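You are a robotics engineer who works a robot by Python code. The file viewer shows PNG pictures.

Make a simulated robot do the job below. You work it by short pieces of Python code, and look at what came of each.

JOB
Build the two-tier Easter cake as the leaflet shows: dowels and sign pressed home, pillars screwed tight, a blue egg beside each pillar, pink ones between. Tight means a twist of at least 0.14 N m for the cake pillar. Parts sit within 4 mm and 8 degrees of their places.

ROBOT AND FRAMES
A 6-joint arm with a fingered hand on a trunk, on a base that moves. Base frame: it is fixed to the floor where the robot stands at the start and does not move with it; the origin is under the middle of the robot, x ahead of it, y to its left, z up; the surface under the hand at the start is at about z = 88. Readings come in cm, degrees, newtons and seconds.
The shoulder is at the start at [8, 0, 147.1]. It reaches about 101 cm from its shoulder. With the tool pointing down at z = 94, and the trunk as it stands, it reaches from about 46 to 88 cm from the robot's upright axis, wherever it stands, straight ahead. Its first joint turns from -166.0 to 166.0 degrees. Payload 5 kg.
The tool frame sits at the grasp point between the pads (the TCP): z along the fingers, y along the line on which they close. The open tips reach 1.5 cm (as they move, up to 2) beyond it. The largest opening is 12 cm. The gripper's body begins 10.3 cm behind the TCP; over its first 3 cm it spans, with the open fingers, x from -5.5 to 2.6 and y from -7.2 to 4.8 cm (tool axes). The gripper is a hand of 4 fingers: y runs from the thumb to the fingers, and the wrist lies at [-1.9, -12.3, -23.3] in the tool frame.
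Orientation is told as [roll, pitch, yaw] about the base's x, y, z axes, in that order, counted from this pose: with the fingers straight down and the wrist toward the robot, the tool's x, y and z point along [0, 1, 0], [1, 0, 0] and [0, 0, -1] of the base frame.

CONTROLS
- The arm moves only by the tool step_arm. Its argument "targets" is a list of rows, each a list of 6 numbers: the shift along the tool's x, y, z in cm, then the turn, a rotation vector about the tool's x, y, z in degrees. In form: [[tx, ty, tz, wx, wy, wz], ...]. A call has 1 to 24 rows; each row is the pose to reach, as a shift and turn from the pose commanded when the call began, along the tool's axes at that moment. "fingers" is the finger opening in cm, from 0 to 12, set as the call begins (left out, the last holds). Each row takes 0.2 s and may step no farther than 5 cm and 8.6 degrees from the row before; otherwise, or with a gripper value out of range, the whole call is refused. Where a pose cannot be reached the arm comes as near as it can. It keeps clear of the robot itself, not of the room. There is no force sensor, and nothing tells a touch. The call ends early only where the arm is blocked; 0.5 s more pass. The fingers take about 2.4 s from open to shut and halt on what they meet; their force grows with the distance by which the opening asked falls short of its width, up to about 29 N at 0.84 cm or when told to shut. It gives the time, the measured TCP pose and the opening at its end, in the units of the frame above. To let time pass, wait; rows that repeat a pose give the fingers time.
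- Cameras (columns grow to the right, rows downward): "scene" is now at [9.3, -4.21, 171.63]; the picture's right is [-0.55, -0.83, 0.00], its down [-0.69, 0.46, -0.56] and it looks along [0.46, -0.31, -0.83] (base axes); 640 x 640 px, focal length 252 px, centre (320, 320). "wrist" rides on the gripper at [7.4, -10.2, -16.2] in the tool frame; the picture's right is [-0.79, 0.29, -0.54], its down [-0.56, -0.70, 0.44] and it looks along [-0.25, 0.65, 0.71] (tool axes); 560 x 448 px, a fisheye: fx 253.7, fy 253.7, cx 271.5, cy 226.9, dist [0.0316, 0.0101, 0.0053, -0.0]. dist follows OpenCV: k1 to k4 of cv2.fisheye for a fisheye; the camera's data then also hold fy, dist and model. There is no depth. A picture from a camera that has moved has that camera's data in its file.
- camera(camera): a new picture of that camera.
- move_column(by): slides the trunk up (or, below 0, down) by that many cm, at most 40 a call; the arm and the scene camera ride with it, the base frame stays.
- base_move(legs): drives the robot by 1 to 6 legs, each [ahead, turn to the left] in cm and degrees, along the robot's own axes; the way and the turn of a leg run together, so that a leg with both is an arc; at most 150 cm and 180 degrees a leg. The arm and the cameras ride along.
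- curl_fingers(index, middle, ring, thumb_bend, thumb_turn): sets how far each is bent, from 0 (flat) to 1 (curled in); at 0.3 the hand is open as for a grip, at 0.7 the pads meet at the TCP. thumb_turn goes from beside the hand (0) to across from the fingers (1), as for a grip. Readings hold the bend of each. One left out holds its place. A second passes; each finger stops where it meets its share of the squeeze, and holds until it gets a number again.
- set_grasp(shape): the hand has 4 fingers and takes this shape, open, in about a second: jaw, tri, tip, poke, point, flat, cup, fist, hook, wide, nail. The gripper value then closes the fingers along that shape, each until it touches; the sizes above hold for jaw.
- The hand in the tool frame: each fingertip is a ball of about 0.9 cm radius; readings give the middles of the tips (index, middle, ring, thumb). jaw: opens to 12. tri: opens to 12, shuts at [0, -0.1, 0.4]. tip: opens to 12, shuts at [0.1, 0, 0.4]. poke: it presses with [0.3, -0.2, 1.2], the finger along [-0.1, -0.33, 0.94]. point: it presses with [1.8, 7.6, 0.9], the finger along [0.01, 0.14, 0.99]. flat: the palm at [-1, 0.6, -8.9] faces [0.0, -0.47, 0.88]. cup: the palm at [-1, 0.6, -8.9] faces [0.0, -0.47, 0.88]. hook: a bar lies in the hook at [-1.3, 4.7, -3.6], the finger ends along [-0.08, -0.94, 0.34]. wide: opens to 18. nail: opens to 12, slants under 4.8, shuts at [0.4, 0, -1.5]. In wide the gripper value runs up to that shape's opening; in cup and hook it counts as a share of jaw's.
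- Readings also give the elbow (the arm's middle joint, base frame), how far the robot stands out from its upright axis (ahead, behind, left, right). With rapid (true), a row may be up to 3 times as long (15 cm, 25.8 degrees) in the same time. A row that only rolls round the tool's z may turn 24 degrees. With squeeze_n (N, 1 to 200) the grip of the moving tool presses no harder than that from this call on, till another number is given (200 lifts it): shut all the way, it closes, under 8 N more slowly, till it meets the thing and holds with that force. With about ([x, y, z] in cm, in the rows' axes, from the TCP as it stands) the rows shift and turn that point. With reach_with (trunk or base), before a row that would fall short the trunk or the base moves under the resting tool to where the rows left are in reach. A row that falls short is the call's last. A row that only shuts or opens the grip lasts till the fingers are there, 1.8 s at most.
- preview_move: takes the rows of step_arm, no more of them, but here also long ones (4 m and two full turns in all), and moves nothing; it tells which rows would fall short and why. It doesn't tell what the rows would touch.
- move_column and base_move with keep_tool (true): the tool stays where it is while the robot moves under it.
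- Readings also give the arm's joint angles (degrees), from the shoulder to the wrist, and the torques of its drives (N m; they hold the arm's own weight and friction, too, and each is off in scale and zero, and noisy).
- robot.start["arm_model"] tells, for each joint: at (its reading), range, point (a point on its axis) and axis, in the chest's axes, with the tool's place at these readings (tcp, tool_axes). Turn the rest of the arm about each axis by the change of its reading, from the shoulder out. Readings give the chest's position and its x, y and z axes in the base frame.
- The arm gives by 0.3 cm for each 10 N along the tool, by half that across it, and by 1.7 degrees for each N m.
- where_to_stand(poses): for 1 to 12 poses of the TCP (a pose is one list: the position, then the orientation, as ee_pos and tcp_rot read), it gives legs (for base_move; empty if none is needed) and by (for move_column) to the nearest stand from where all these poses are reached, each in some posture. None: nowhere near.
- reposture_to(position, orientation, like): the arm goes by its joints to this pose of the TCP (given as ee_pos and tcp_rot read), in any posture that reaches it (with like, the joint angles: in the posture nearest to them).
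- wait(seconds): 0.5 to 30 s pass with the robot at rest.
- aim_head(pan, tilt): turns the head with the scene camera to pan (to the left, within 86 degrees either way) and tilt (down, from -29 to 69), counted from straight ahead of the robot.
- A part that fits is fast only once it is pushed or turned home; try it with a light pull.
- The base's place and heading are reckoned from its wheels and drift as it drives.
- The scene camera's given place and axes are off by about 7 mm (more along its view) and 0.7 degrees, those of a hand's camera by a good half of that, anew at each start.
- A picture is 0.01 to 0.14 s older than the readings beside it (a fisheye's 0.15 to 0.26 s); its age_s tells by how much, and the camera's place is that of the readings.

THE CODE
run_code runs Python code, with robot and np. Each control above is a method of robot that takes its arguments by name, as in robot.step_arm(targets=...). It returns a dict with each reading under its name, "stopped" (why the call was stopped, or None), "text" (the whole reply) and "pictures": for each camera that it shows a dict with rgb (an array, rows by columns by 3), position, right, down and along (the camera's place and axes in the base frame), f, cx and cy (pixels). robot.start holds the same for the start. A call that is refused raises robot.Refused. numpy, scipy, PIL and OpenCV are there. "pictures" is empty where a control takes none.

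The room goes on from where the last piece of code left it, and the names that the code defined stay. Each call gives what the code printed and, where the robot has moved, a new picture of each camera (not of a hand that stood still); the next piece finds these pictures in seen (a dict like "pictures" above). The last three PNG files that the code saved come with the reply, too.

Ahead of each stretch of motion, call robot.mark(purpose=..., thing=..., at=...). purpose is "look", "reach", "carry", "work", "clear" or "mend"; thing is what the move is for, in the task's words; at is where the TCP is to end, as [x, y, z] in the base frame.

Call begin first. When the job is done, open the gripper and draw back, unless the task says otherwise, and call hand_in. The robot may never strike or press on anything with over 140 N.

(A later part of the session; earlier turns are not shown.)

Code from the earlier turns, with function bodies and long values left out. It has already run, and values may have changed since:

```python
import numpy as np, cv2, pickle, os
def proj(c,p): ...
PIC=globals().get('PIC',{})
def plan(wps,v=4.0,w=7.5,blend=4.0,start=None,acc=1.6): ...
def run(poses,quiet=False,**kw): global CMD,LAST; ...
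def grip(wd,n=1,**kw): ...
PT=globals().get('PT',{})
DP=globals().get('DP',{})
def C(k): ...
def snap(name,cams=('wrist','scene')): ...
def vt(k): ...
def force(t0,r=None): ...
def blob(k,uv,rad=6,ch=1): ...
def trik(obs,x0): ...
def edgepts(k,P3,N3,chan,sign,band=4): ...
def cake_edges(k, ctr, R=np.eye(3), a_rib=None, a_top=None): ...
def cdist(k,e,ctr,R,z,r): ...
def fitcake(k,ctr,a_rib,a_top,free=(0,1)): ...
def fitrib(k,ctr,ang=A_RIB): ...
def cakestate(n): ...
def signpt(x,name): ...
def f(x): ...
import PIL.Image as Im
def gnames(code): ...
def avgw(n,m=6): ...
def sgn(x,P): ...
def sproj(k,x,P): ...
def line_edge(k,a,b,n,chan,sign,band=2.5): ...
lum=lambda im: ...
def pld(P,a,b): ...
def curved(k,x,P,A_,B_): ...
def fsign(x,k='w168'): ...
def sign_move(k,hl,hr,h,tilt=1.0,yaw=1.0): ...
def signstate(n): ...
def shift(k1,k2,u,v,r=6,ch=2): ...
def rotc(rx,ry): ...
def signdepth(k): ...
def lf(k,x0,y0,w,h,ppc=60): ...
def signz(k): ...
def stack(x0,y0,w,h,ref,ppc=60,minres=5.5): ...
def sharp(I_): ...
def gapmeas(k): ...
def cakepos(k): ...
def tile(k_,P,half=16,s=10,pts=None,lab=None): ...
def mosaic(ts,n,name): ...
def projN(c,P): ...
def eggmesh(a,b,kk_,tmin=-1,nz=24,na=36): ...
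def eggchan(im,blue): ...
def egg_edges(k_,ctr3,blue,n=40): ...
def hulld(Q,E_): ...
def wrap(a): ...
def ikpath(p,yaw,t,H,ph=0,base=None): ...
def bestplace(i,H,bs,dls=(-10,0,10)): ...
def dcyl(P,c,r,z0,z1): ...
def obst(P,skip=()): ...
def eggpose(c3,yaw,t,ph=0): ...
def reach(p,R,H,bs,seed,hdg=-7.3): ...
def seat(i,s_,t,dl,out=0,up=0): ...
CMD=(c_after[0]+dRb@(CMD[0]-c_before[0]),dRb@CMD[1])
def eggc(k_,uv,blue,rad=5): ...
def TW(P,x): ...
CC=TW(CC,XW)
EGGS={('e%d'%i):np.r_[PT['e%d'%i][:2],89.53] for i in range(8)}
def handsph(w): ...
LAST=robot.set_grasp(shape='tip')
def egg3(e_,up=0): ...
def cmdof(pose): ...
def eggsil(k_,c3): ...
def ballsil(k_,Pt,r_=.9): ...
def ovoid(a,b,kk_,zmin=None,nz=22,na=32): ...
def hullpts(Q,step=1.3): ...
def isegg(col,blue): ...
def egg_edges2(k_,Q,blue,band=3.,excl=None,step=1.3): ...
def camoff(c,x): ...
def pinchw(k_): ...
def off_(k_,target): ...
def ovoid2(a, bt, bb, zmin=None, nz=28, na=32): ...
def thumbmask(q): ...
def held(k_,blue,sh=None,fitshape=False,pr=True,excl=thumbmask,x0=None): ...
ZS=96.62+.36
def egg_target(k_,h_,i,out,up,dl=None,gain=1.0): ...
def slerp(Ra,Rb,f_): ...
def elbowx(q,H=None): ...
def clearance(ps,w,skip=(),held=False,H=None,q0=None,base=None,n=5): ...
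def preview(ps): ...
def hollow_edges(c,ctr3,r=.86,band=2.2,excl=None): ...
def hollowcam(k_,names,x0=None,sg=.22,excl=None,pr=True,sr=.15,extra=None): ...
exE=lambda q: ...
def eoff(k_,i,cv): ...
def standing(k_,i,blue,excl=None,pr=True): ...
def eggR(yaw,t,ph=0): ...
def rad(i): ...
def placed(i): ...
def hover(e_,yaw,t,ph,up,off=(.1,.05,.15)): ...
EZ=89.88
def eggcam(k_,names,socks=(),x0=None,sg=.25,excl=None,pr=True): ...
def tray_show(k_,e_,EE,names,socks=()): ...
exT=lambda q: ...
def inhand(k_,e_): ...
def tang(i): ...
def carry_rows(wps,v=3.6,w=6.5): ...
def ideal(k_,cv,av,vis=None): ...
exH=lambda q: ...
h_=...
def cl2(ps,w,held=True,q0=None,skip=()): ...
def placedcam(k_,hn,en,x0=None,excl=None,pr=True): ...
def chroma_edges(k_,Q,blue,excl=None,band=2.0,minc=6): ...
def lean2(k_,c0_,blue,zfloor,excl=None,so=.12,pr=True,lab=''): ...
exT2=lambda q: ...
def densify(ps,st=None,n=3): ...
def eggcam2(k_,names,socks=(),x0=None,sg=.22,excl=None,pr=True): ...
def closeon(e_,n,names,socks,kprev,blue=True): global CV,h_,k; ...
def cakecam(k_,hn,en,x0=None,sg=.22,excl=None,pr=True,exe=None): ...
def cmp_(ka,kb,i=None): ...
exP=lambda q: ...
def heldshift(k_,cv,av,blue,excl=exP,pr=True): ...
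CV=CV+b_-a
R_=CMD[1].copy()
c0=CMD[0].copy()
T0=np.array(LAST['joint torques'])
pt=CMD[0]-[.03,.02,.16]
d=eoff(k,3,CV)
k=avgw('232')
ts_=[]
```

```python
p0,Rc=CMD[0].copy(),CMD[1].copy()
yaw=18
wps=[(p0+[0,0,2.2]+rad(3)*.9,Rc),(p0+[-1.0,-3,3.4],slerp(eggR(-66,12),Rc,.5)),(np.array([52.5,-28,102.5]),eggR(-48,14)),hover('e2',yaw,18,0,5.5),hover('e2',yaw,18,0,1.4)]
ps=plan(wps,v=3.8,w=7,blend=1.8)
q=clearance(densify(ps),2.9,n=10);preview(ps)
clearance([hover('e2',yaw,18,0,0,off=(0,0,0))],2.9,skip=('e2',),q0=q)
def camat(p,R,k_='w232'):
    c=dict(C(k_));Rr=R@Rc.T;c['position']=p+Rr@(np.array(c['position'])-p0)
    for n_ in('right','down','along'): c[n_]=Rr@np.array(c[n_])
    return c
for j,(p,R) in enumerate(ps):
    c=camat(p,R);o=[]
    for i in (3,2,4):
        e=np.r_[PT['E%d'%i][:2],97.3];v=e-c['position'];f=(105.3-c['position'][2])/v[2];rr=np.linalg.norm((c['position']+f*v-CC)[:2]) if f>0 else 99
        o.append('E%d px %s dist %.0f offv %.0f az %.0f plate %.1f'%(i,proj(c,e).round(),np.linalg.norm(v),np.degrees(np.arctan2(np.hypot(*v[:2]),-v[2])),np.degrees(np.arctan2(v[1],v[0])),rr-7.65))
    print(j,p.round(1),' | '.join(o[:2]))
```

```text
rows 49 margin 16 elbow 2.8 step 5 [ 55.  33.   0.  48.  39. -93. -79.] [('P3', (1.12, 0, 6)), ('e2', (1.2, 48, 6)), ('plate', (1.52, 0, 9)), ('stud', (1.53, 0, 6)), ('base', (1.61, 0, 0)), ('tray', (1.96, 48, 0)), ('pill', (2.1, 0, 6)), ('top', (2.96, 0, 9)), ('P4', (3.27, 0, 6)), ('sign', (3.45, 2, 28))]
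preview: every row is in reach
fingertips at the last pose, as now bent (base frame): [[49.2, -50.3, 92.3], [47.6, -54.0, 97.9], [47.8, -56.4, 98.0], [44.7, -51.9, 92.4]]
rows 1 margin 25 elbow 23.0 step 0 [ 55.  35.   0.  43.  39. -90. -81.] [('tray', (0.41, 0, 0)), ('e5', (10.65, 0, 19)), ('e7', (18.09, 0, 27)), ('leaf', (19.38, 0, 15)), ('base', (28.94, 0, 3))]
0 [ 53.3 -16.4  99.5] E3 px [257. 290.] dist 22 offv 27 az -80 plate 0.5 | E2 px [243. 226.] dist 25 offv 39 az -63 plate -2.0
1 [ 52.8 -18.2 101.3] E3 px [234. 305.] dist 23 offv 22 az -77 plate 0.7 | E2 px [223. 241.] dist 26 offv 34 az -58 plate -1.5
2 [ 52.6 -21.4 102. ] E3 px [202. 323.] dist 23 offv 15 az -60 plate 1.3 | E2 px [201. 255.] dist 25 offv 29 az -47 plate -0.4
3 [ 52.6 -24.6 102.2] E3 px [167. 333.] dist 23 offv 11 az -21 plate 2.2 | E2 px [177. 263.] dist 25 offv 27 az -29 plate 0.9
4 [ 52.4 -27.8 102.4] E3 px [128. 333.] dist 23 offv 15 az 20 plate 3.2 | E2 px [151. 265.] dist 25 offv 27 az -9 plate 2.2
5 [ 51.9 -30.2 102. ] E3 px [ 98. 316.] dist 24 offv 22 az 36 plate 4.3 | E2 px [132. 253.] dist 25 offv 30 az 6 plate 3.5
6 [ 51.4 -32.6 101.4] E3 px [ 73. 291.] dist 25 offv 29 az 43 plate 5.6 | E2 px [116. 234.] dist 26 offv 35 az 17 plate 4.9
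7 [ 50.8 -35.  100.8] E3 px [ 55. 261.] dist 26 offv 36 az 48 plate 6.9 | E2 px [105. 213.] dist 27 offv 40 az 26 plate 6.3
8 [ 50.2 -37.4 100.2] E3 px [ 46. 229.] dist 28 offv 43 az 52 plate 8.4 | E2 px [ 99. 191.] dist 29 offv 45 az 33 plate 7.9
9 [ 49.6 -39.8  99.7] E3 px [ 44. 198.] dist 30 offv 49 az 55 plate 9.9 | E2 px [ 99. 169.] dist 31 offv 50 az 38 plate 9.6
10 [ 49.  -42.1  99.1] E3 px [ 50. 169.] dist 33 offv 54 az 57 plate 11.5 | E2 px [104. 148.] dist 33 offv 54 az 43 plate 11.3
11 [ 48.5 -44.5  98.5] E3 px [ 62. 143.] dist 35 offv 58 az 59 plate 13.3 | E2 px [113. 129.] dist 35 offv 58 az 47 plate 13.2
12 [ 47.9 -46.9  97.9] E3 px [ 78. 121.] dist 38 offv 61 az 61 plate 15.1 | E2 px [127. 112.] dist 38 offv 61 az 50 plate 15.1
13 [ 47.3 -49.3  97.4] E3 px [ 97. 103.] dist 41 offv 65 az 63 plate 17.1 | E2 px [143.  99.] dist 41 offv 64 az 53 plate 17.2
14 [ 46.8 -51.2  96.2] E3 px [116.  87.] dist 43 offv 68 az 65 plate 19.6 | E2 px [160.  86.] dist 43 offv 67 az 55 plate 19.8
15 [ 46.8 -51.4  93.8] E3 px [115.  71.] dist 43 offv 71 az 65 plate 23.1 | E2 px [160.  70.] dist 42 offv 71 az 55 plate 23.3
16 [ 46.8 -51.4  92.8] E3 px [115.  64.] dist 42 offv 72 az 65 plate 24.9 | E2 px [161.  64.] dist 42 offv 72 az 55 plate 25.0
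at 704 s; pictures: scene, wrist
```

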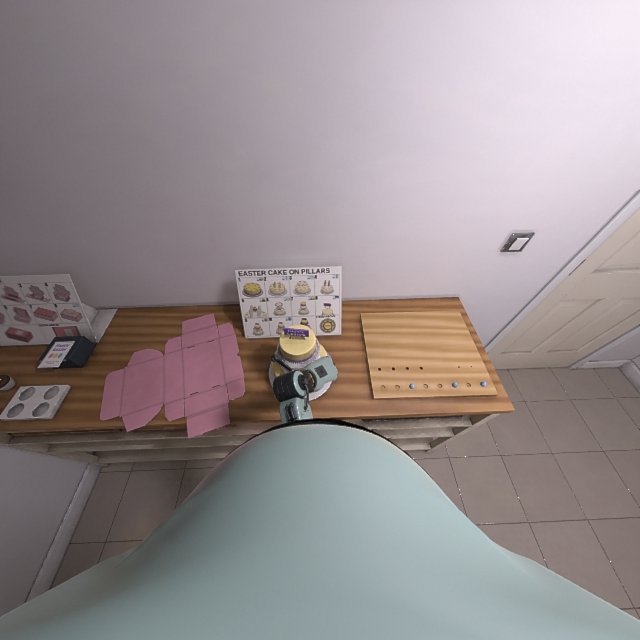

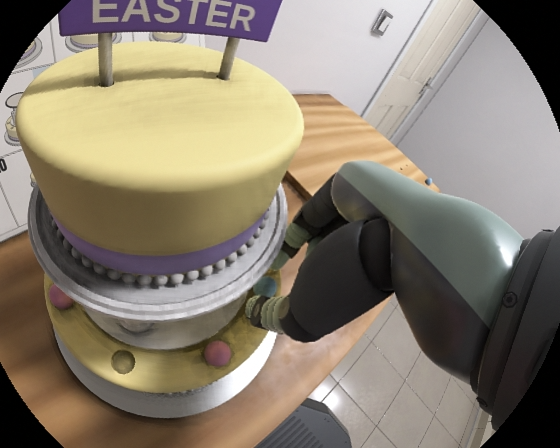

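```python
robot.mark(purpose='reach',thing='blue egg',at=[float(v) for v in ps[-1][0]])
rest=ps[9:]
run(ps[:9]+[ps[8]]*2)
snap('233');snap('233');k=avgw('233',8)
for n_ in ['E%d'%i for i in range(8)]: print(n_,proj(C(k),PT[n_]))
```

```text
t 706.0 pos [50.33, -37.16, 100.44] rot [15.7, 0.1, -21.0] w 2.76 q [42.4, 0.5, 0.0, 109.3, 30.0, -83.3, -22.2] stop None
E0 [ 89.7 133.3]
E1 [115.15 155.51]
E2 [103.91 195.89]
E3 [ 52.03 232.66]
E4 [ -3.1  232.09]
E5 [-20.15 196.64]
E6 [  2.96 157.09]
E7 [ 46.37 133.81]
at 706 s; pictures: scene, wrist
```

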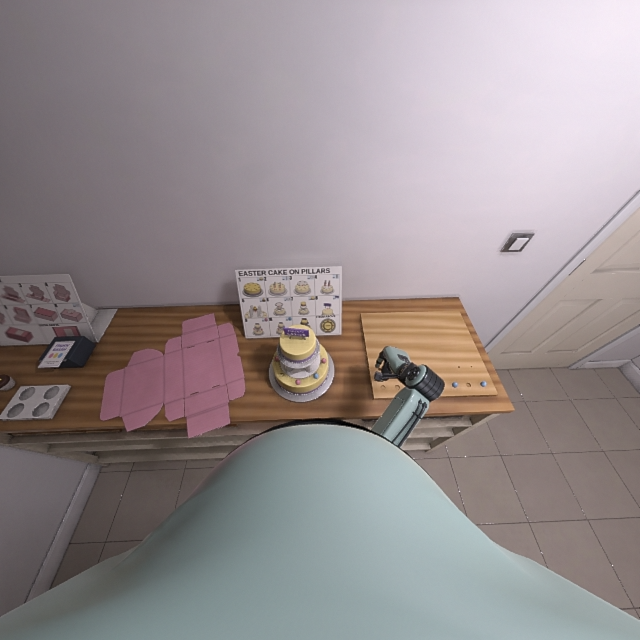

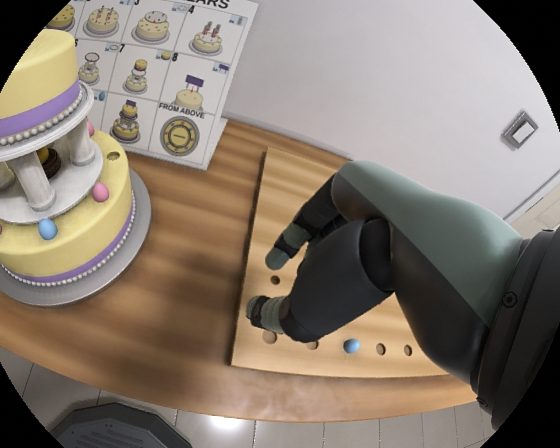

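```python
EE=cakecam(k,['E1'],[2,3],sg=.25)
ts_=[]
for kk,c_,zf,bl,lab in [(k,np.r_[PT['E3'][:2],ZS],96.62,True,'E3'),(k,np.r_[PT['E2'][:2],ZS],96.62,False,'E2'),(k,np.r_[PT['e5'][:2],EZ],89.53,True,'e5')]:
    r_=lean2(kk,c_,bl,zf,lab=lab,so=.2);ts_.append(tile(kk,c_+[0,0,.3],half=15,s=12,pts=[r_['ideal'],r_['E']],lab=lab))
mosaic(ts_,3,'b.png')
```

```text
w233 dp [ 0.05 -0.4   0.19 -0.06  0.18  0.14] n [36, 60, 65] mad 0.37
w233 E3 offset [-0.    0.02  0.03] lean xy [-2.5 -4.3] sideways -0.6±1.3 away -4.9±2.5 view [0.61 0.79] grow -0.13 n 64 mad 0.10
w233 E2 offset [-0.    0.01  0.01] lean xy [-3.5 -3. ] sideways -0.6±1.4 away -4.5±3.1 view [0.84 0.55] grow -0.20 n 59 mad 0.07
w233 e5 offset [-0.04 -0.15  0.07] lean xy [-1.8  1.9] sideways -1.7±8.5 away -2.0±10.2 view [ 0.06 -1.  ] grow 0.55 n 16 mad 0.48
at 706 s; pictures: c.png, b.png
```

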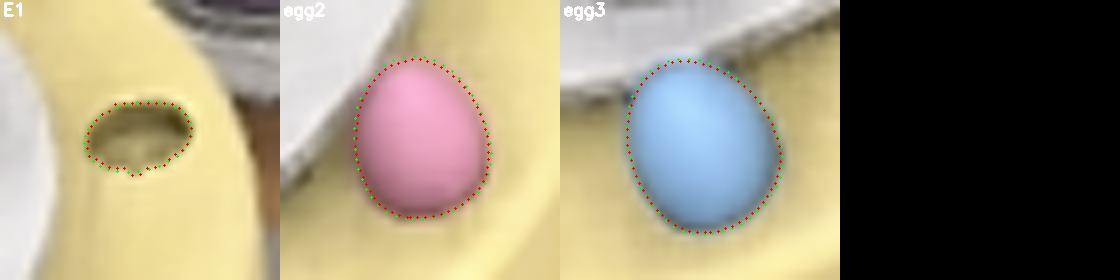

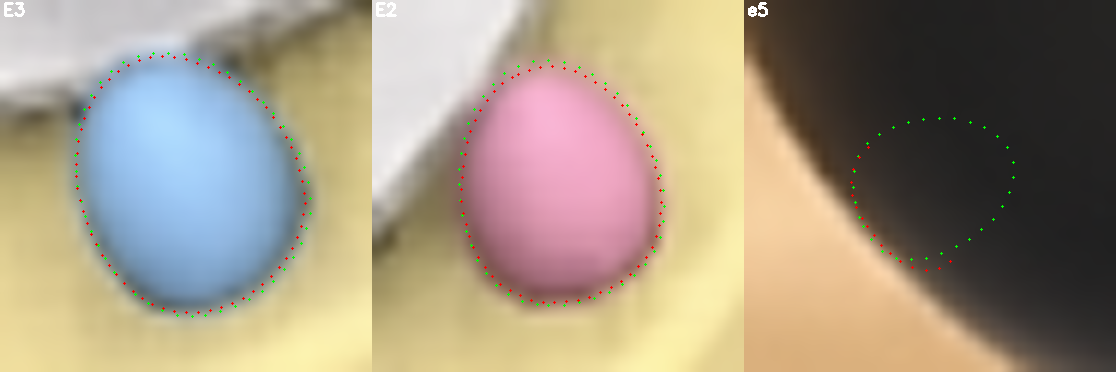

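```python
ps=plan([hover('e2',18,18,0,5.5),hover('e2',18,18,0,1.4)],v=3.8,w=7,blend=1.8)
clearance(densify(ps),2.9)
run(ps+[ps[-1]]*3)
snap('234');snap('234');k=avgw('234')
for n_ in ['e%d'%i for i in range(8)]: print(n_,proj(C(k),PT[n_]))
names=['e2','e5','e7'];socks=['e1','e0','e4','e6']
EE=eggcam2(k,names,socks,excl=exT);d=off_(k,egg3('e2'));tray_show(k,'e2',EE,names,socks)
```

```text
rows 25 margin 16 elbow 11.8 step 4 [ 55.  34.   0.  47.  39. -93. -79.] [('e2', (1.2, 24, 6)), ('tray', (1.96, 24, 0)), ('e5', (11.26, 24, 18)), ('base', (17.89, 0, 0)), ('P2', (18.32, 0, 0))]
t 708.5 pos [46.84, -51.25, 92.44] rot [18.0, -0.5, 18.1] w 2.76 q [55.0, 33.3, 0.0, 47.6, 39.4, -92.8, -79.2] stop None
e0 [188.81 213.4 ]
e1 [221.91 251.43]
e2 [261.8  294.44]
e3 [305.45 338.89]
e4 [349.35 381.08]
e5 [389.26 417.52]
e6 [424.18 448.04]
e7 [454.31 473.34]
w234 dp [-0.04 -0.15 -0.14 -0.02 -0.05 -0.11  0.9   0.  ] n [31, 71, 0, 54, 47, 57, 22] mad 0.22 sd [0.05 0.03 0.03]
pinch-target [0.15 0.02 1.22] along pinch 0.14 across -0.03 tips [0.14, 2.35, 0.46] [-0.05, -2.39, 0.38]
at 709 s; pictures: scene, wrist, b.png
```

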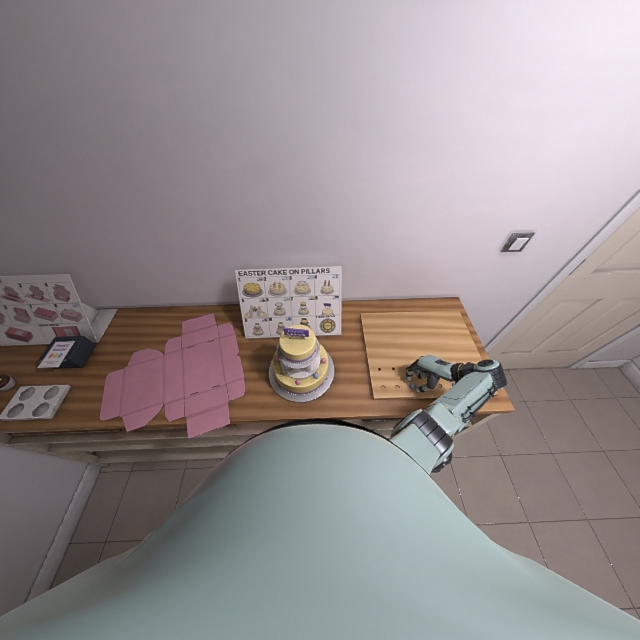

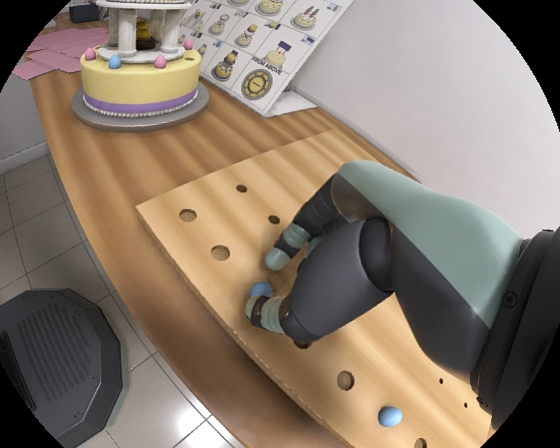

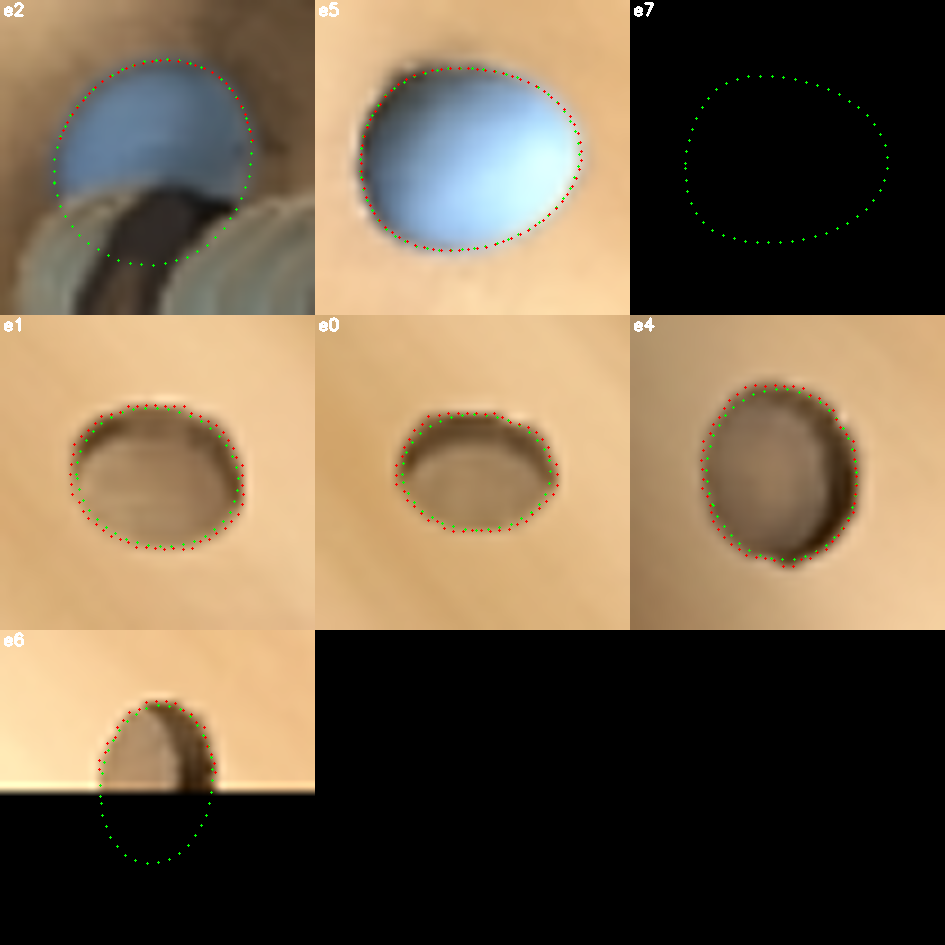

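```python
names=['e2','e5'];socks=['e1','e0','e4'];kfar=k
pt=CMD[0]-d+[0,0,.03];R_=CMD[1].copy();T0=np.array(LAST['joint torques'])
robot.mark(purpose='reach',thing='blue egg',at=[float(v) for v in pt])
run([(CMD[0]-d*[.8,.8,.55],R_),(pt,R_),(pt,R_),(pt,R_)])
print(force(T0))
snap('235');snap('235');k=avgw('235');EE=eggcam2(k,names,socks,excl=exT2);d=off_(k,egg3('e2'))
yh=vt(k)[1][:,1]*[1,1,0];yh/=np.linalg.norm(yh);xh=np.array([-yh[1],yh[0],0])
if abs(d@xh)<.12 and abs(d@yh)<.12 and d[2]<.14: closeon('e2','236',names,socks,k)
ts_=[]
for i in (4,3,2,0):
    c_=np.r_[PT['E%d'%i][:2],ZS];r_=lean2(kfar,c_,i%2==1,96.62,lab='E%d'%i,so=.4);ts_.append(tile(kfar,c_+[0,0,.3],half=11,s=12,pts=[r_['sil'],r_['E']],lab='E%d'%i))
mosaic(ts_,4,'c.png')
```

```text
t 709.4 pos [46.75, -51.32, 91.58] rot [18.0, -0.5, 18.1] w 2.76 q [55.1, 33.9, 0.0, 44.6, 39.3, -91.0, -80.8] stop None
[-0.26  0.12  0.12]
w235 dp [-0.09 -0.16 -0.23 -0.   -0.03 -0.18  0.89  0.03] n [49, 74, 55, 48, 59] mad 0.20 sd [0.05 0.03 0.03]
pinch-target [0.06 0.03 0.2 ] along pinch 0.07 across 0.00 tips [0.14, 2.35, 0.46] [-0.05, -2.39, 0.38]
w234 E4 offset [-0.26 -0.58  0.08] lean xy [1.4 5.2] sideways 0.5±2.2 away 5.3±7.2 view [0.35 0.94] grow -0.60 n 43 mad 0.34
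w234 E3 offset [-0.2  -0.28 -0.02] lean xy [-0.1 -1.6] sideways -0.6±1.7 away -1.4±8.9 view [0.43 0.9 ] grow -0.23 n 45 mad 0.10
w234 E2 offset [-0.27 -0.21 -0.03] lean xy [-1.1 -1.1] sideways 0.3±1.8 away -1.5±4.5 view [0.58 0.82] grow -0.25 n 44 mad 0.16
w234 E0 offset [-0.16 -0.26  0.05] lean xy [-12.  -8.] sideways 4.0±2.9 away -13.9±10.8 view [0.65 0.76] grow -0.38 n 35 mad 0.30
at 709 s; pictures: scene, wrist, c.png
```

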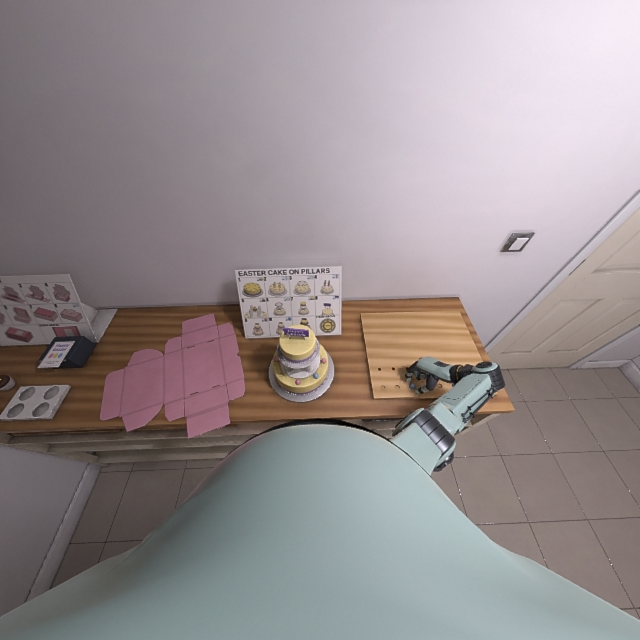

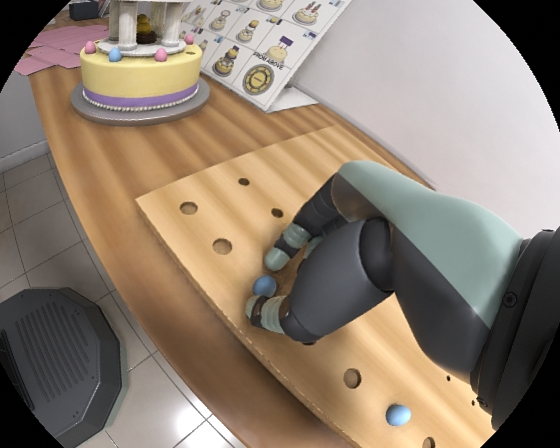

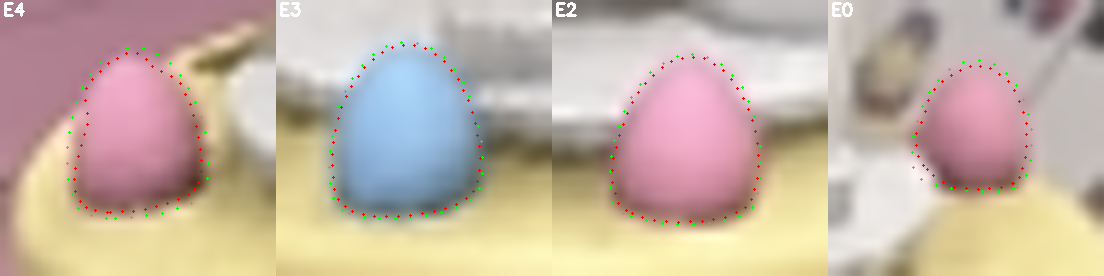

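```python
pt=CMD[0]-[.03,.01,.17]
run([(pt,R_),(pt,R_),(pt,R_)])
snap('236');snap('236');k=avgw('236');EE=eggcam2(k,names,socks,excl=exT2);d=off_(k,egg3('e2'));print(force(T0))
if abs(d@xh)<.13 and abs(d@yh)<.15 and d[2]<.14: closeon('e2','237',names,socks,k)
```

```text
t 710.1 pos [46.73, -51.28, 91.47] rot [18.0, -0.4, 18.1] w 2.77 q [55.0, 34.1, 0.0, 44.0, 39.2, -90.7, -81.0] stop None
w236 dp [-0.03 -0.13 -0.17  0.02 -0.01 -0.17  0.89  0.  ] n [51, 74, 55, 48, 59] mad 0.19 sd [0.05 0.03 0.03]
pinch-target [0.04 0.01 0.08] along pinch 0.04 across -0.01 tips [0.14, 2.35, 0.46] [0.07, -2.35, 0.33]
[-0.73 -0.05  1.24]
t 711.8 pos [46.78, -51.24, 91.47] rot [18.0, -0.5, 18.1] w 0.92 q [55.0, 34.1, 0.0, 44.1, 39.3, -90.7, -81.0] stop None
w237 dp [-0.04 -0.14 -0.17  0.04 -0.02 -0.13  0.89  0.01] n [74, 55, 48, 59] mad 0.22 sd [0.05 0.05 0.03]
pinch-target [0.08 0.04 0.09] along pinch 0.09 across 0.01 tips [0.22, 1.27, 0.62] [0.14, -1.72, 0.4]
[-0.21 -0.33  1.41] [1.23 0.63 2.22]
at 712 s; pictures: scene, wrist, b.png
```

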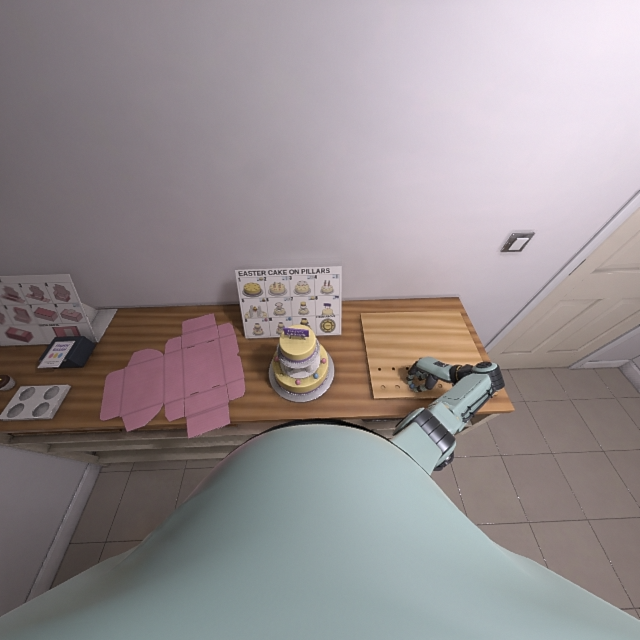

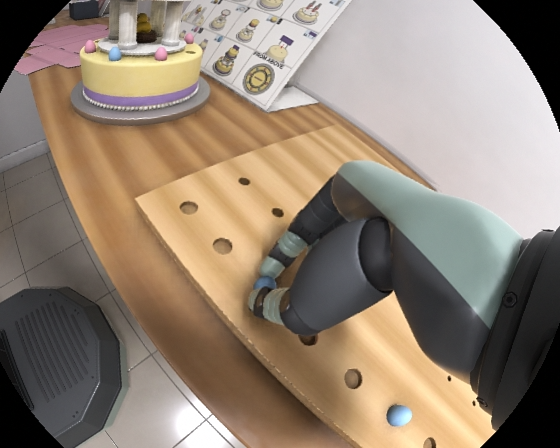

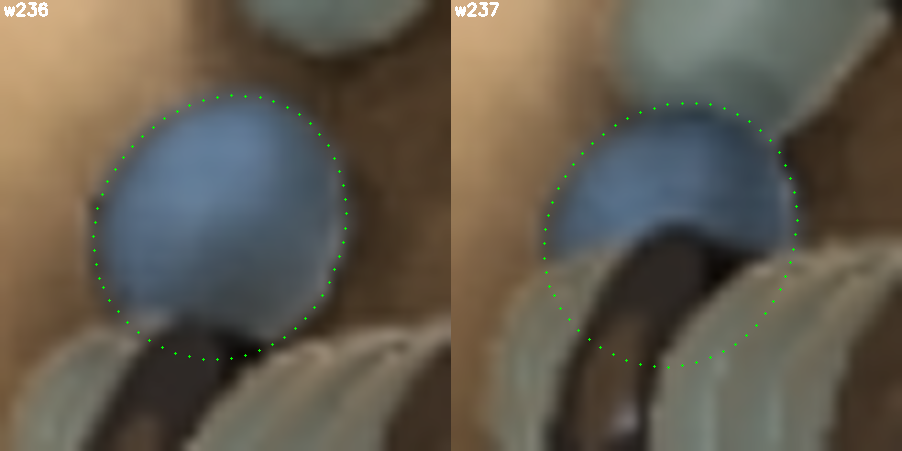

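```python
EGGS.pop('e2')
pe,Re=egg_target(k,h_,1,.9,2.1);pf,Rf=egg_target(k,h_,1,0,0);print(pe,pf,PT['E1'],rad(1))
wps=[(pe+[-3.5,-11,.8],Re),(pe+rad(1)*1.2+[-.6,-1.2,.5],Re),(pe,Re)]
ps=carry_rows(wps);dn=densify(ps[2:])
q=clearance(dn,1.5,held=True,n=9);clearance([(pf,Rf)],2.8,q0=q,n=7);preview(ps)
mg,ex,b,q=cl2(dn,1.5)
if mg>5 and ex>2.3 and min(b['sign'],b['top'],b['plate'],b['P2'],b['P0'],b['leaf'])>1.5:
    robot.mark(purpose='carry',thing='blue egg',at=[float(v) for v in pf])
    run(ps+[ps[-1]])
    snap('238');snap('238');k=avgw('238')
    for n_ in ['E%d'%i for i in range(8)]: print(n_,proj(C(k),PT[n_]))
    print(LAST['fingertips'])
    a,Ea=heldshift('w237',CV,h_['av'],True);b_,Eb=heldshift(k,CV,h_['av'],True);cmp_('w237',k)
```

```text
[ 66.53 -19.77 100.59] [ 66.05 -19.01  98.49] [ 66.   -18.86  96.63] [ 0.54 -0.84  0.  ]
rows 46 margin 15 elbow 22.1 step 2 [ 16.  20.   0.  82.  39. -90. -42.] [('base', (1.76, 45, 40)), ('stud', (1.86, 39, 40)), ('tray', (1.95, 0, 40)), ('pill', (2.11, 45, 40)), ('plate', (2.17, 45, 8)), ('top', (3.62, 39, 8)), ('P2', (4.53, 39, 6)), ('P0', (4.68, 39, 0)), ('sign', (5.08, 45, 28))]
rows 1 margin 27 elbow 24.4 step 0 [ 15.  19.   0.  81.  39. -88. -44.] [('stud', (0.6, 0, 6)), ('base', (0.61, 0, 0)), ('plate', (1.61, 0, 9)), ('pill', (1.79, 0, 6)), ('P2', (2.81, 0, 6)), ('P0', (3.03, 0, 1)), ('top', (3.06, 0, 9))]
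preview: every row is in reach
fingertips at the last pose, as now bent (base frame): [[67.6, -18.6, 100.3], [67.5, -22.5, 106.5], [68.3, -24.7, 106.7], [65.0, -20.2, 100.5]]
t 716.0 pos [66.6, -19.63, 100.85] rot [18.2, -0.4, 27.4] w 0.97 q [16.0, 20.7, 0.0, 82.3, 39.4, -90.5, -42.3] stop None
E0 [241.4  237.64]
E1 [249.09 297.14]
E2 [200.33 351.5 ]
E3 [118.69 351.65]
E4 [ 73.22 294.8 ]
E5 [ 88.09 232.66]
E6 [138.62 199.44]
E7 [197.18 201.92]
[[0.22, 1.27, 0.62], [-1.15, -0.29, -6.69], [-3.32, -0.61, -7.63], [0.11, -1.83, 0.26]]
w237 shift across -0.03 along -0.03 up -0.07 n 32 mad 0.44
w238 shift across 0.02 along -0.03 up -0.21 n 35 mad 0.32
at 716 s; pictures: scene, wrist, b.png
```

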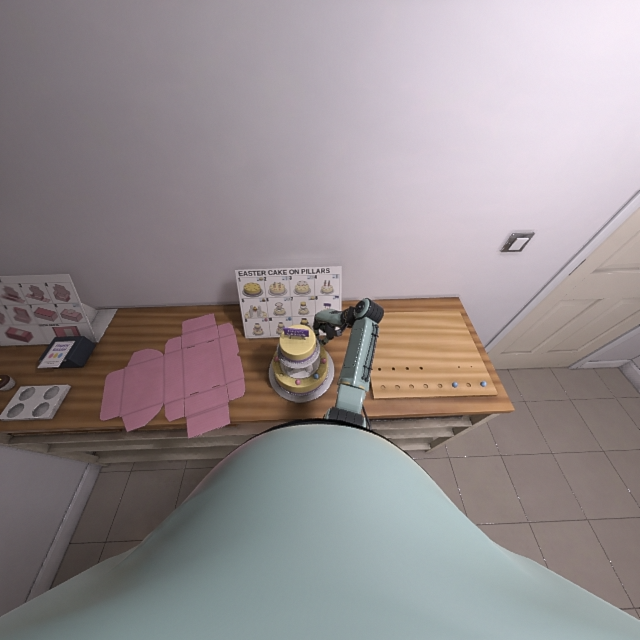

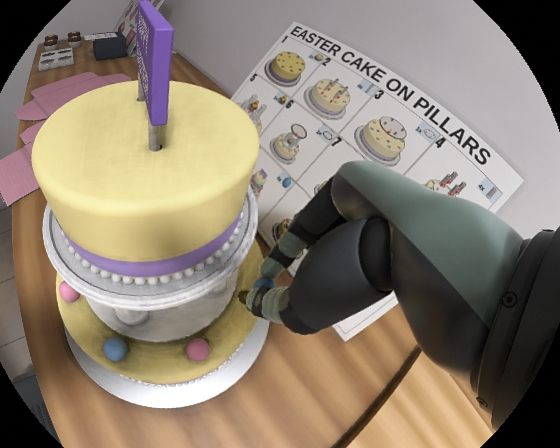

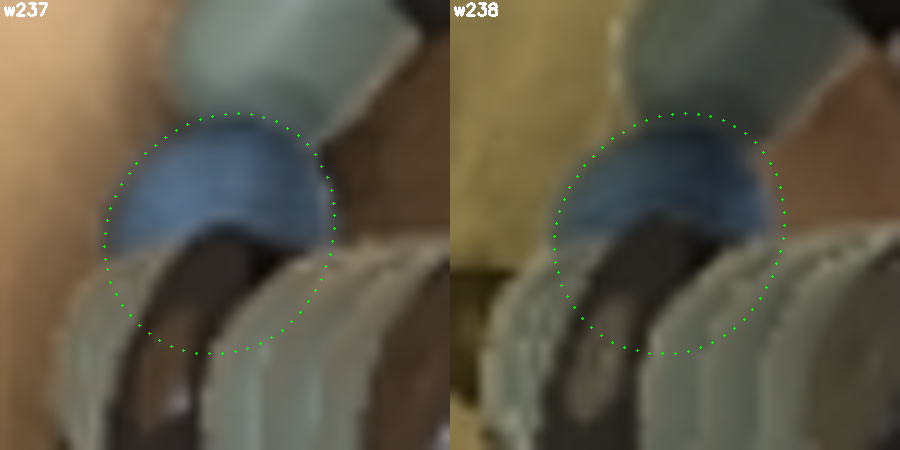

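```python
CV=CV+b_-a
EE=cakecam(k,['E1'],[2,3],excl=exT);d=eoff(k,1,CV)
if np.linalg.norm(d[:2])<1.6 and 1.5<d[2]<2.7:
    R_=CMD[1].copy();c0=CMD[0].copy();pt=c0-d+[0,0,.6]
    run([(c0-d*[.6,.6,0]-[0,0,.35],R_),(c0-d+[0,0,1.2],R_),(pt,R_),(pt,R_),(pt,R_)])
    snap('239');snap('239');k=avgw('239')
    EE=cakecam(k,[],[2,3],x0=DP['w238'],sg=.12,excl=exT)
    d=eoff(k,1,CV);print(LAST['fingertips'])
    cmp_('w238',k,1)
```

```text
w238 dp [ 0.05 -0.23  0.12  0.01 -0.21  0.4 ] n [27, 72, 75] mad 0.14
egg-seat [ 0.44 -0.74  2.49] along 0.04 across -0.86
t 717.0 pos [66.23, -18.91, 99.02] rot [18.2, -0.4, 27.4] w 1.0 q [15.4, 19.4, 0.0, 81.1, 39.3, -88.2, -43.4] stop None
w239 dp [ 0.05 -0.18  0.06  0.01 -0.21  0.32] n [79, 82] mad 0.11
egg-seat [0.07 0.04 0.58] along 0.08 across 0.01
[[0.22, 1.27, 0.62], [-1.15, -0.29, -6.69], [-3.32, -0.61, -7.63], [0.11, -1.83, 0.26]]
at 717 s; pictures: scene, wrist, c.png, b.png
```

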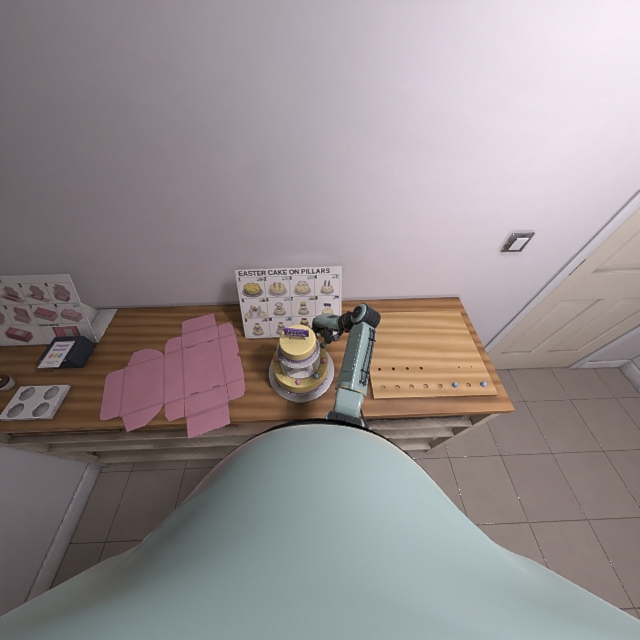

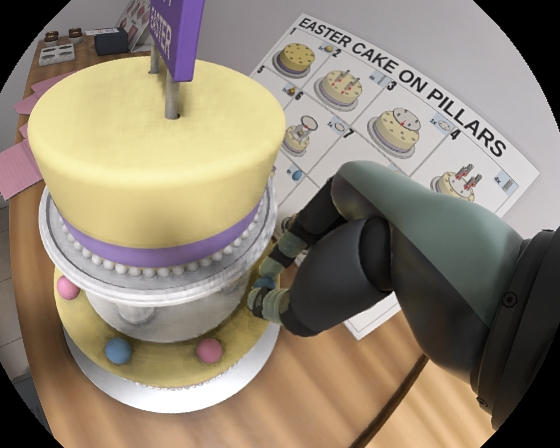

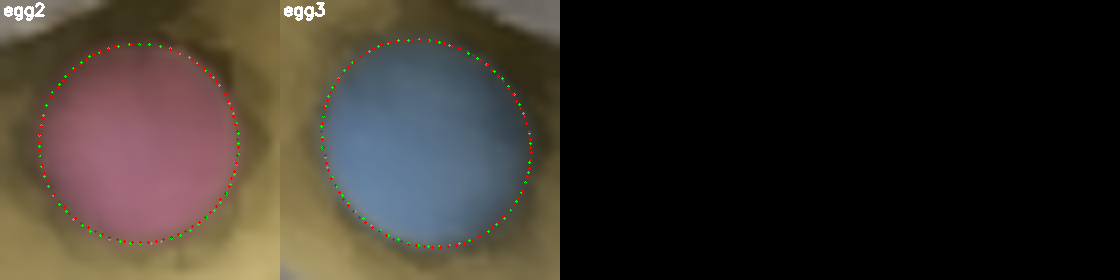

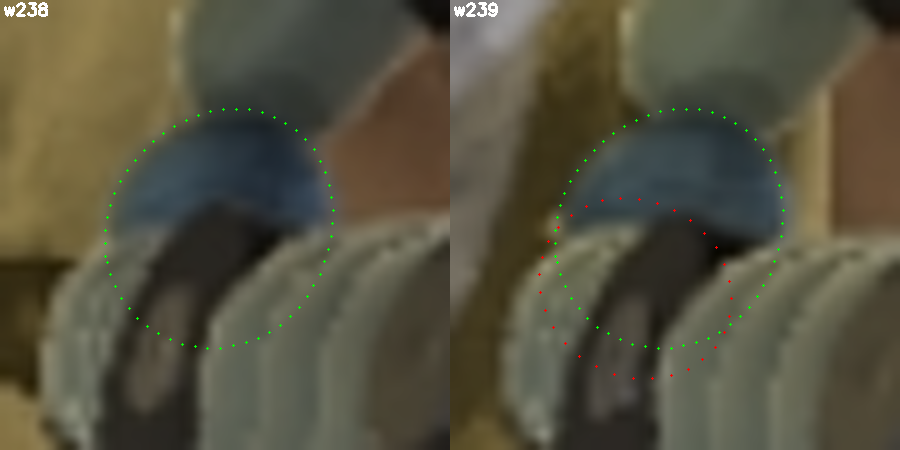

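```python
def crop3(ks,name='b.png',box=(240,250,296,320),s=7):
    ts=[]
    for kk in ks:
        im=np.array(Im.fromarray(PIC[kk]['rgb']).crop(box).resize(((box[2]-box[0])*s,(box[3]-box[1])*s),Im.BICUBIC)).astype(float)
        im=(255*(im/255)**.7).astype(np.uint8);im[::10*s,::3]=(0,255,0);im[::3,::10*s]=(0,255,0);ts.append(im)
    Im.fromarray(np.hstack(ts)).save(name)
crop3(['w237','w238','w239'])
c_,Ec=heldshift('w239',CV,h_['av'],True);c2,Ec=heldshift('w238',CV,h_['av'],True);print(LAST['joint torques'])
```

```text
w239 shift across -0.07 along -0.02 up 0.01 n 35 mad 0.38
w238 shift across -0.03 along -0.02 up -0.08 n 35 mad 0.34
[-0.23, 17.97, -2.04, 9.4, 1.35, 0.23, -0.12]
at 717 s; pictures: b.png
```

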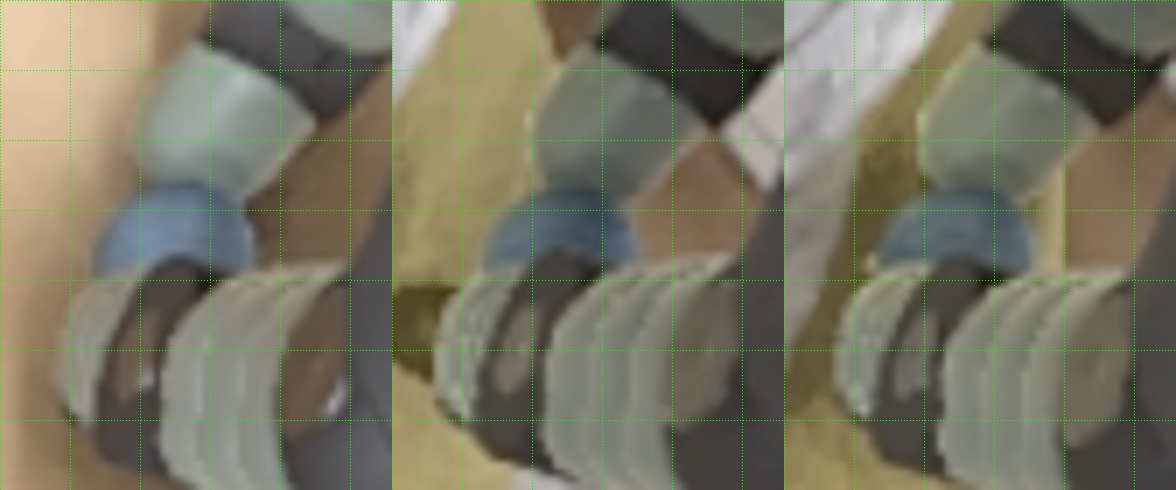

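```python
d=np.array([.06,.01,.66]);c0=CMD[0].copy();T0=np.array(LAST['joint torques'])
pt=c0-d
run([(c0-d*[1,1,.5],R_),(pt,R_),(pt,R_),(pt,R_)])
print(force(T0))
snap('240');snap('240');k=avgw('240')
EE=cakecam(k,[],[2,3],x0=DP['w239'],sg=.12,excl=exT)
d=eoff(k,1,CV);print(LAST['fingertips']);heldshift(k,CV,h_['av'],True)
cmp_('w239',k,1)
```

```text
t 717.9 pos [66.18, -18.77, 98.32] rot [18.2, -0.4, 27.4] w 1.0 q [15.3, 19.3, 0.0, 80.1, 39.3, -87.3, -44.0] stop None
[-0.22 -0.08  0.21]
w240 dp [ 0.07 -0.21  0.03  0.01 -0.21  0.27] n [82, 85] mad 0.11
egg-seat [ 0.09  0.14 -0.13] along 0.15 across 0.08
[[0.22, 1.27, 0.62], [-1.15, -0.29, -6.69], [-3.32, -0.61, -7.63], [0.11, -1.83, 0.26]]
w240 shift across -0.08 along -0.03 up 0.02 n 35 mad 0.41
at 718 s; pictures: scene, wrist, c.png, b.png
```

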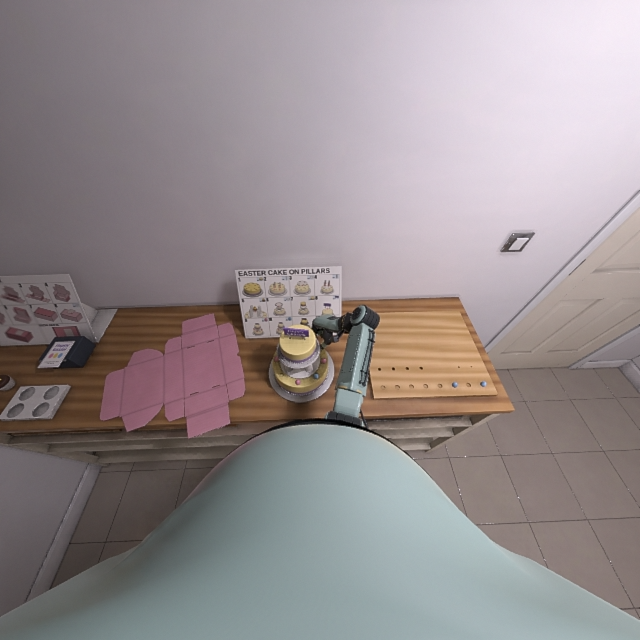

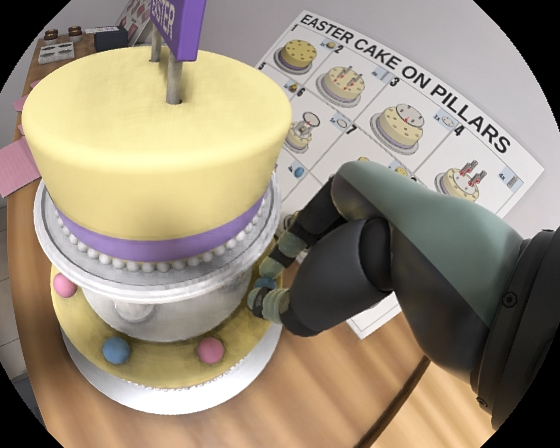

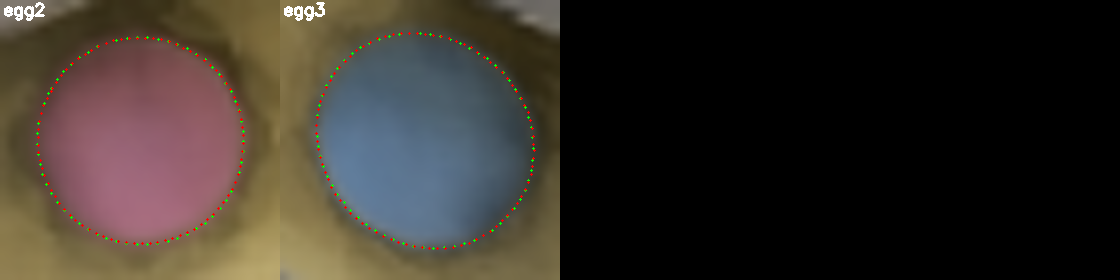

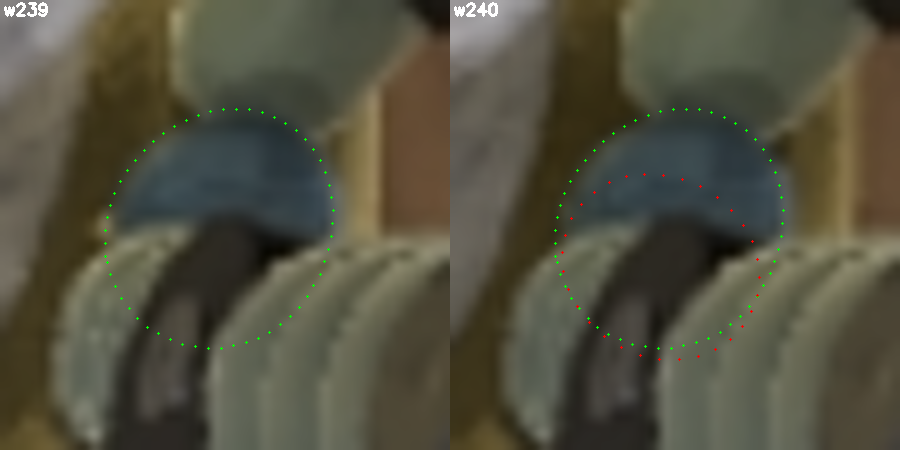

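```python
pt=CMD[0]-[.07,.09,.08]
run([(pt,R_),(pt,R_),(pt,R_)])
print(force(T0))
snap('241');snap('241');k=avgw('241')
EE=cakecam(k,[],[2,3],x0=DP['w240'],sg=.12,excl=exT)
d=eoff(k,1,CV);print(LAST['fingertips']);heldshift(k,CV,h_['av'],True)
cmp_('w240',k,1)
```

```text
t 718.6 pos [66.07, -18.86, 98.31] rot [18.2, -0.5, 27.3] w 1.01 q [15.5, 19.2, 0.0, 80.1, 39.4, -87.3, -44.2] stop None
[1.48 1.24 1.19]
w241 dp [ 0.11 -0.22  0.09 -0.   -0.23  0.42] n [82, 85] mad 0.09
egg-seat [ 0.02  0.05 -0.14] along 0.04 across 0.03
[[0.22, 1.27, 0.62], [-1.15, -0.29, -6.69], [-3.32, -0.61, -7.63], [0.12, -1.77, 0.32]]
w241 shift across -0.08 along -0.01 up 0.10 n 32 mad 0.33
at 719 s; pictures: scene, wrist, c.png, b.png
```

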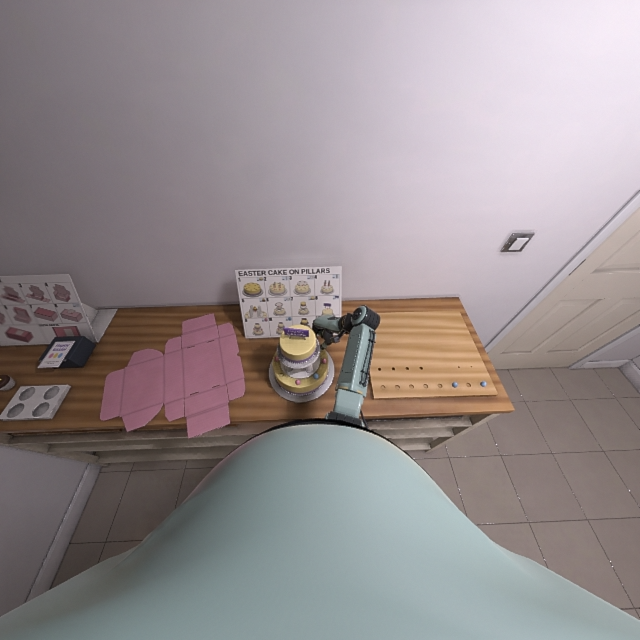

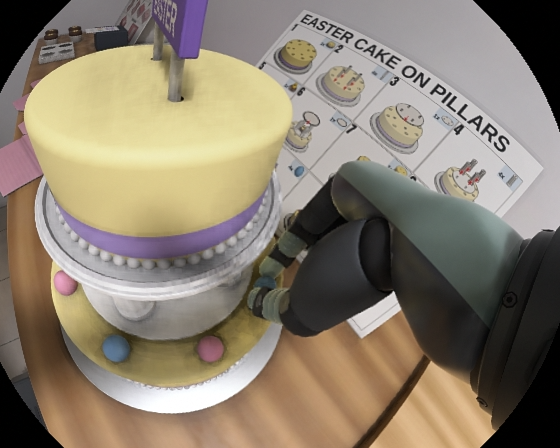

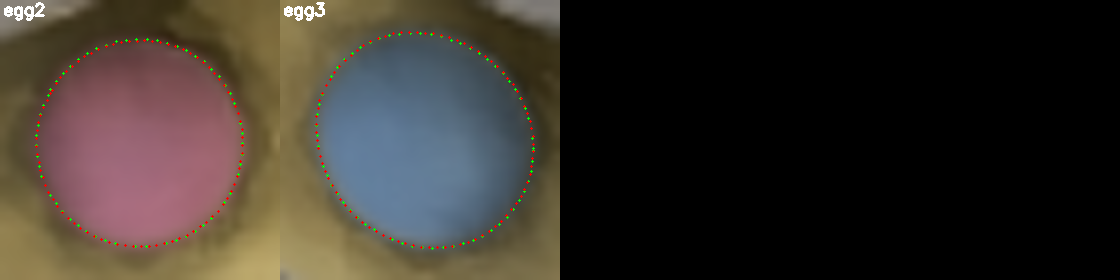

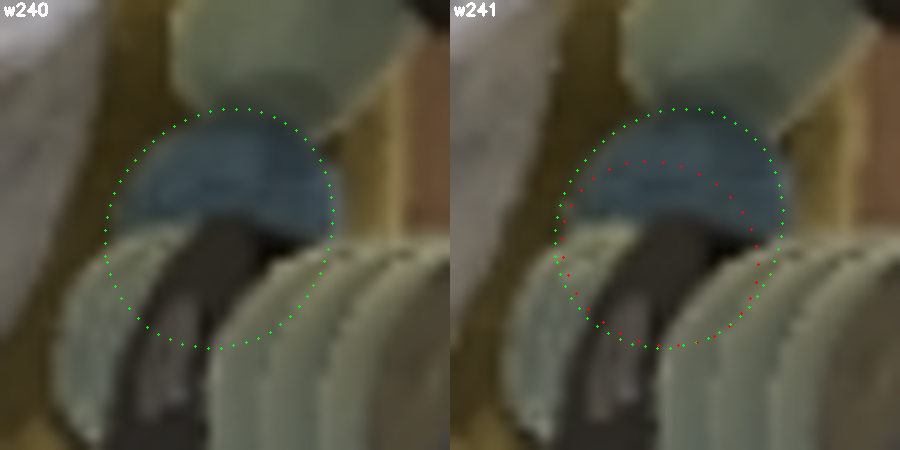

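```python
robot.mark(purpose='clear',thing='blue egg',at=[float(v) for v in CMD[0]])
grip(2.8,1);placed(1)
snap('242');snap('242');k=avgw('242');EE=cakecam(k,[],[2,3],x0=DP['w241'],sg=.12,excl=exT)
ts_=[]
for kk,c_,zf,bl,lab in [('w236',np.r_[PT['e2'][:2],EZ],89.53,True,'tray e2'),(k,np.r_[PT['E1'][:2],ZS],96.62,True,'E1'),(k,np.r_[PT['E3'][:2],ZS],96.62,True,'E3')]:
    r_=lean2(kk,c_,bl,zf,excl=exT2,lab=lab);ts_.append(tile(kk,c_+[0,0,.3],half=17,s=10,pts=[r_['ideal'],r_['E']],lab=lab))
mosaic(ts_,3,'b.png')
```

```text
t 721.1 pos [65.97, -18.94, 98.24] rot [18.1, -0.2, 27.3] w 2.75 q [15.4, 19.2, 0.0, 80.1, 39.2, -87.5, -44.1] stop None
w242 dp [ 0.12 -0.25  0.15 -0.02 -0.25  0.72] n [82, 85] mad 0.11
w236 tray e2 offset [ 0.01 -0.01  0.01] lean xy [-2.9  1.1] sideways 1.4±1.6 away -2.7±2.0 view [0.99 0.13] grow 0.03 n 51 mad 0.10
w242 E1 offset [ 0.07 -0.05  0.04] lean xy [-4.6 -1.9] sideways -0.5±1.9 away -5.0±2.0 view [0.95 0.31] grow 0.12 n 49 mad 0.12
w242 E3 offset [-0.    0.02  0.02] lean xy [ 2.  -3.5] sideways -0.6±1.4 away -4.0±1.6 view [-0.38  0.92] grow 0.11 n 84 mad 0.11
at 721 s; pictures: scene, wrist, c.png, b.png
```

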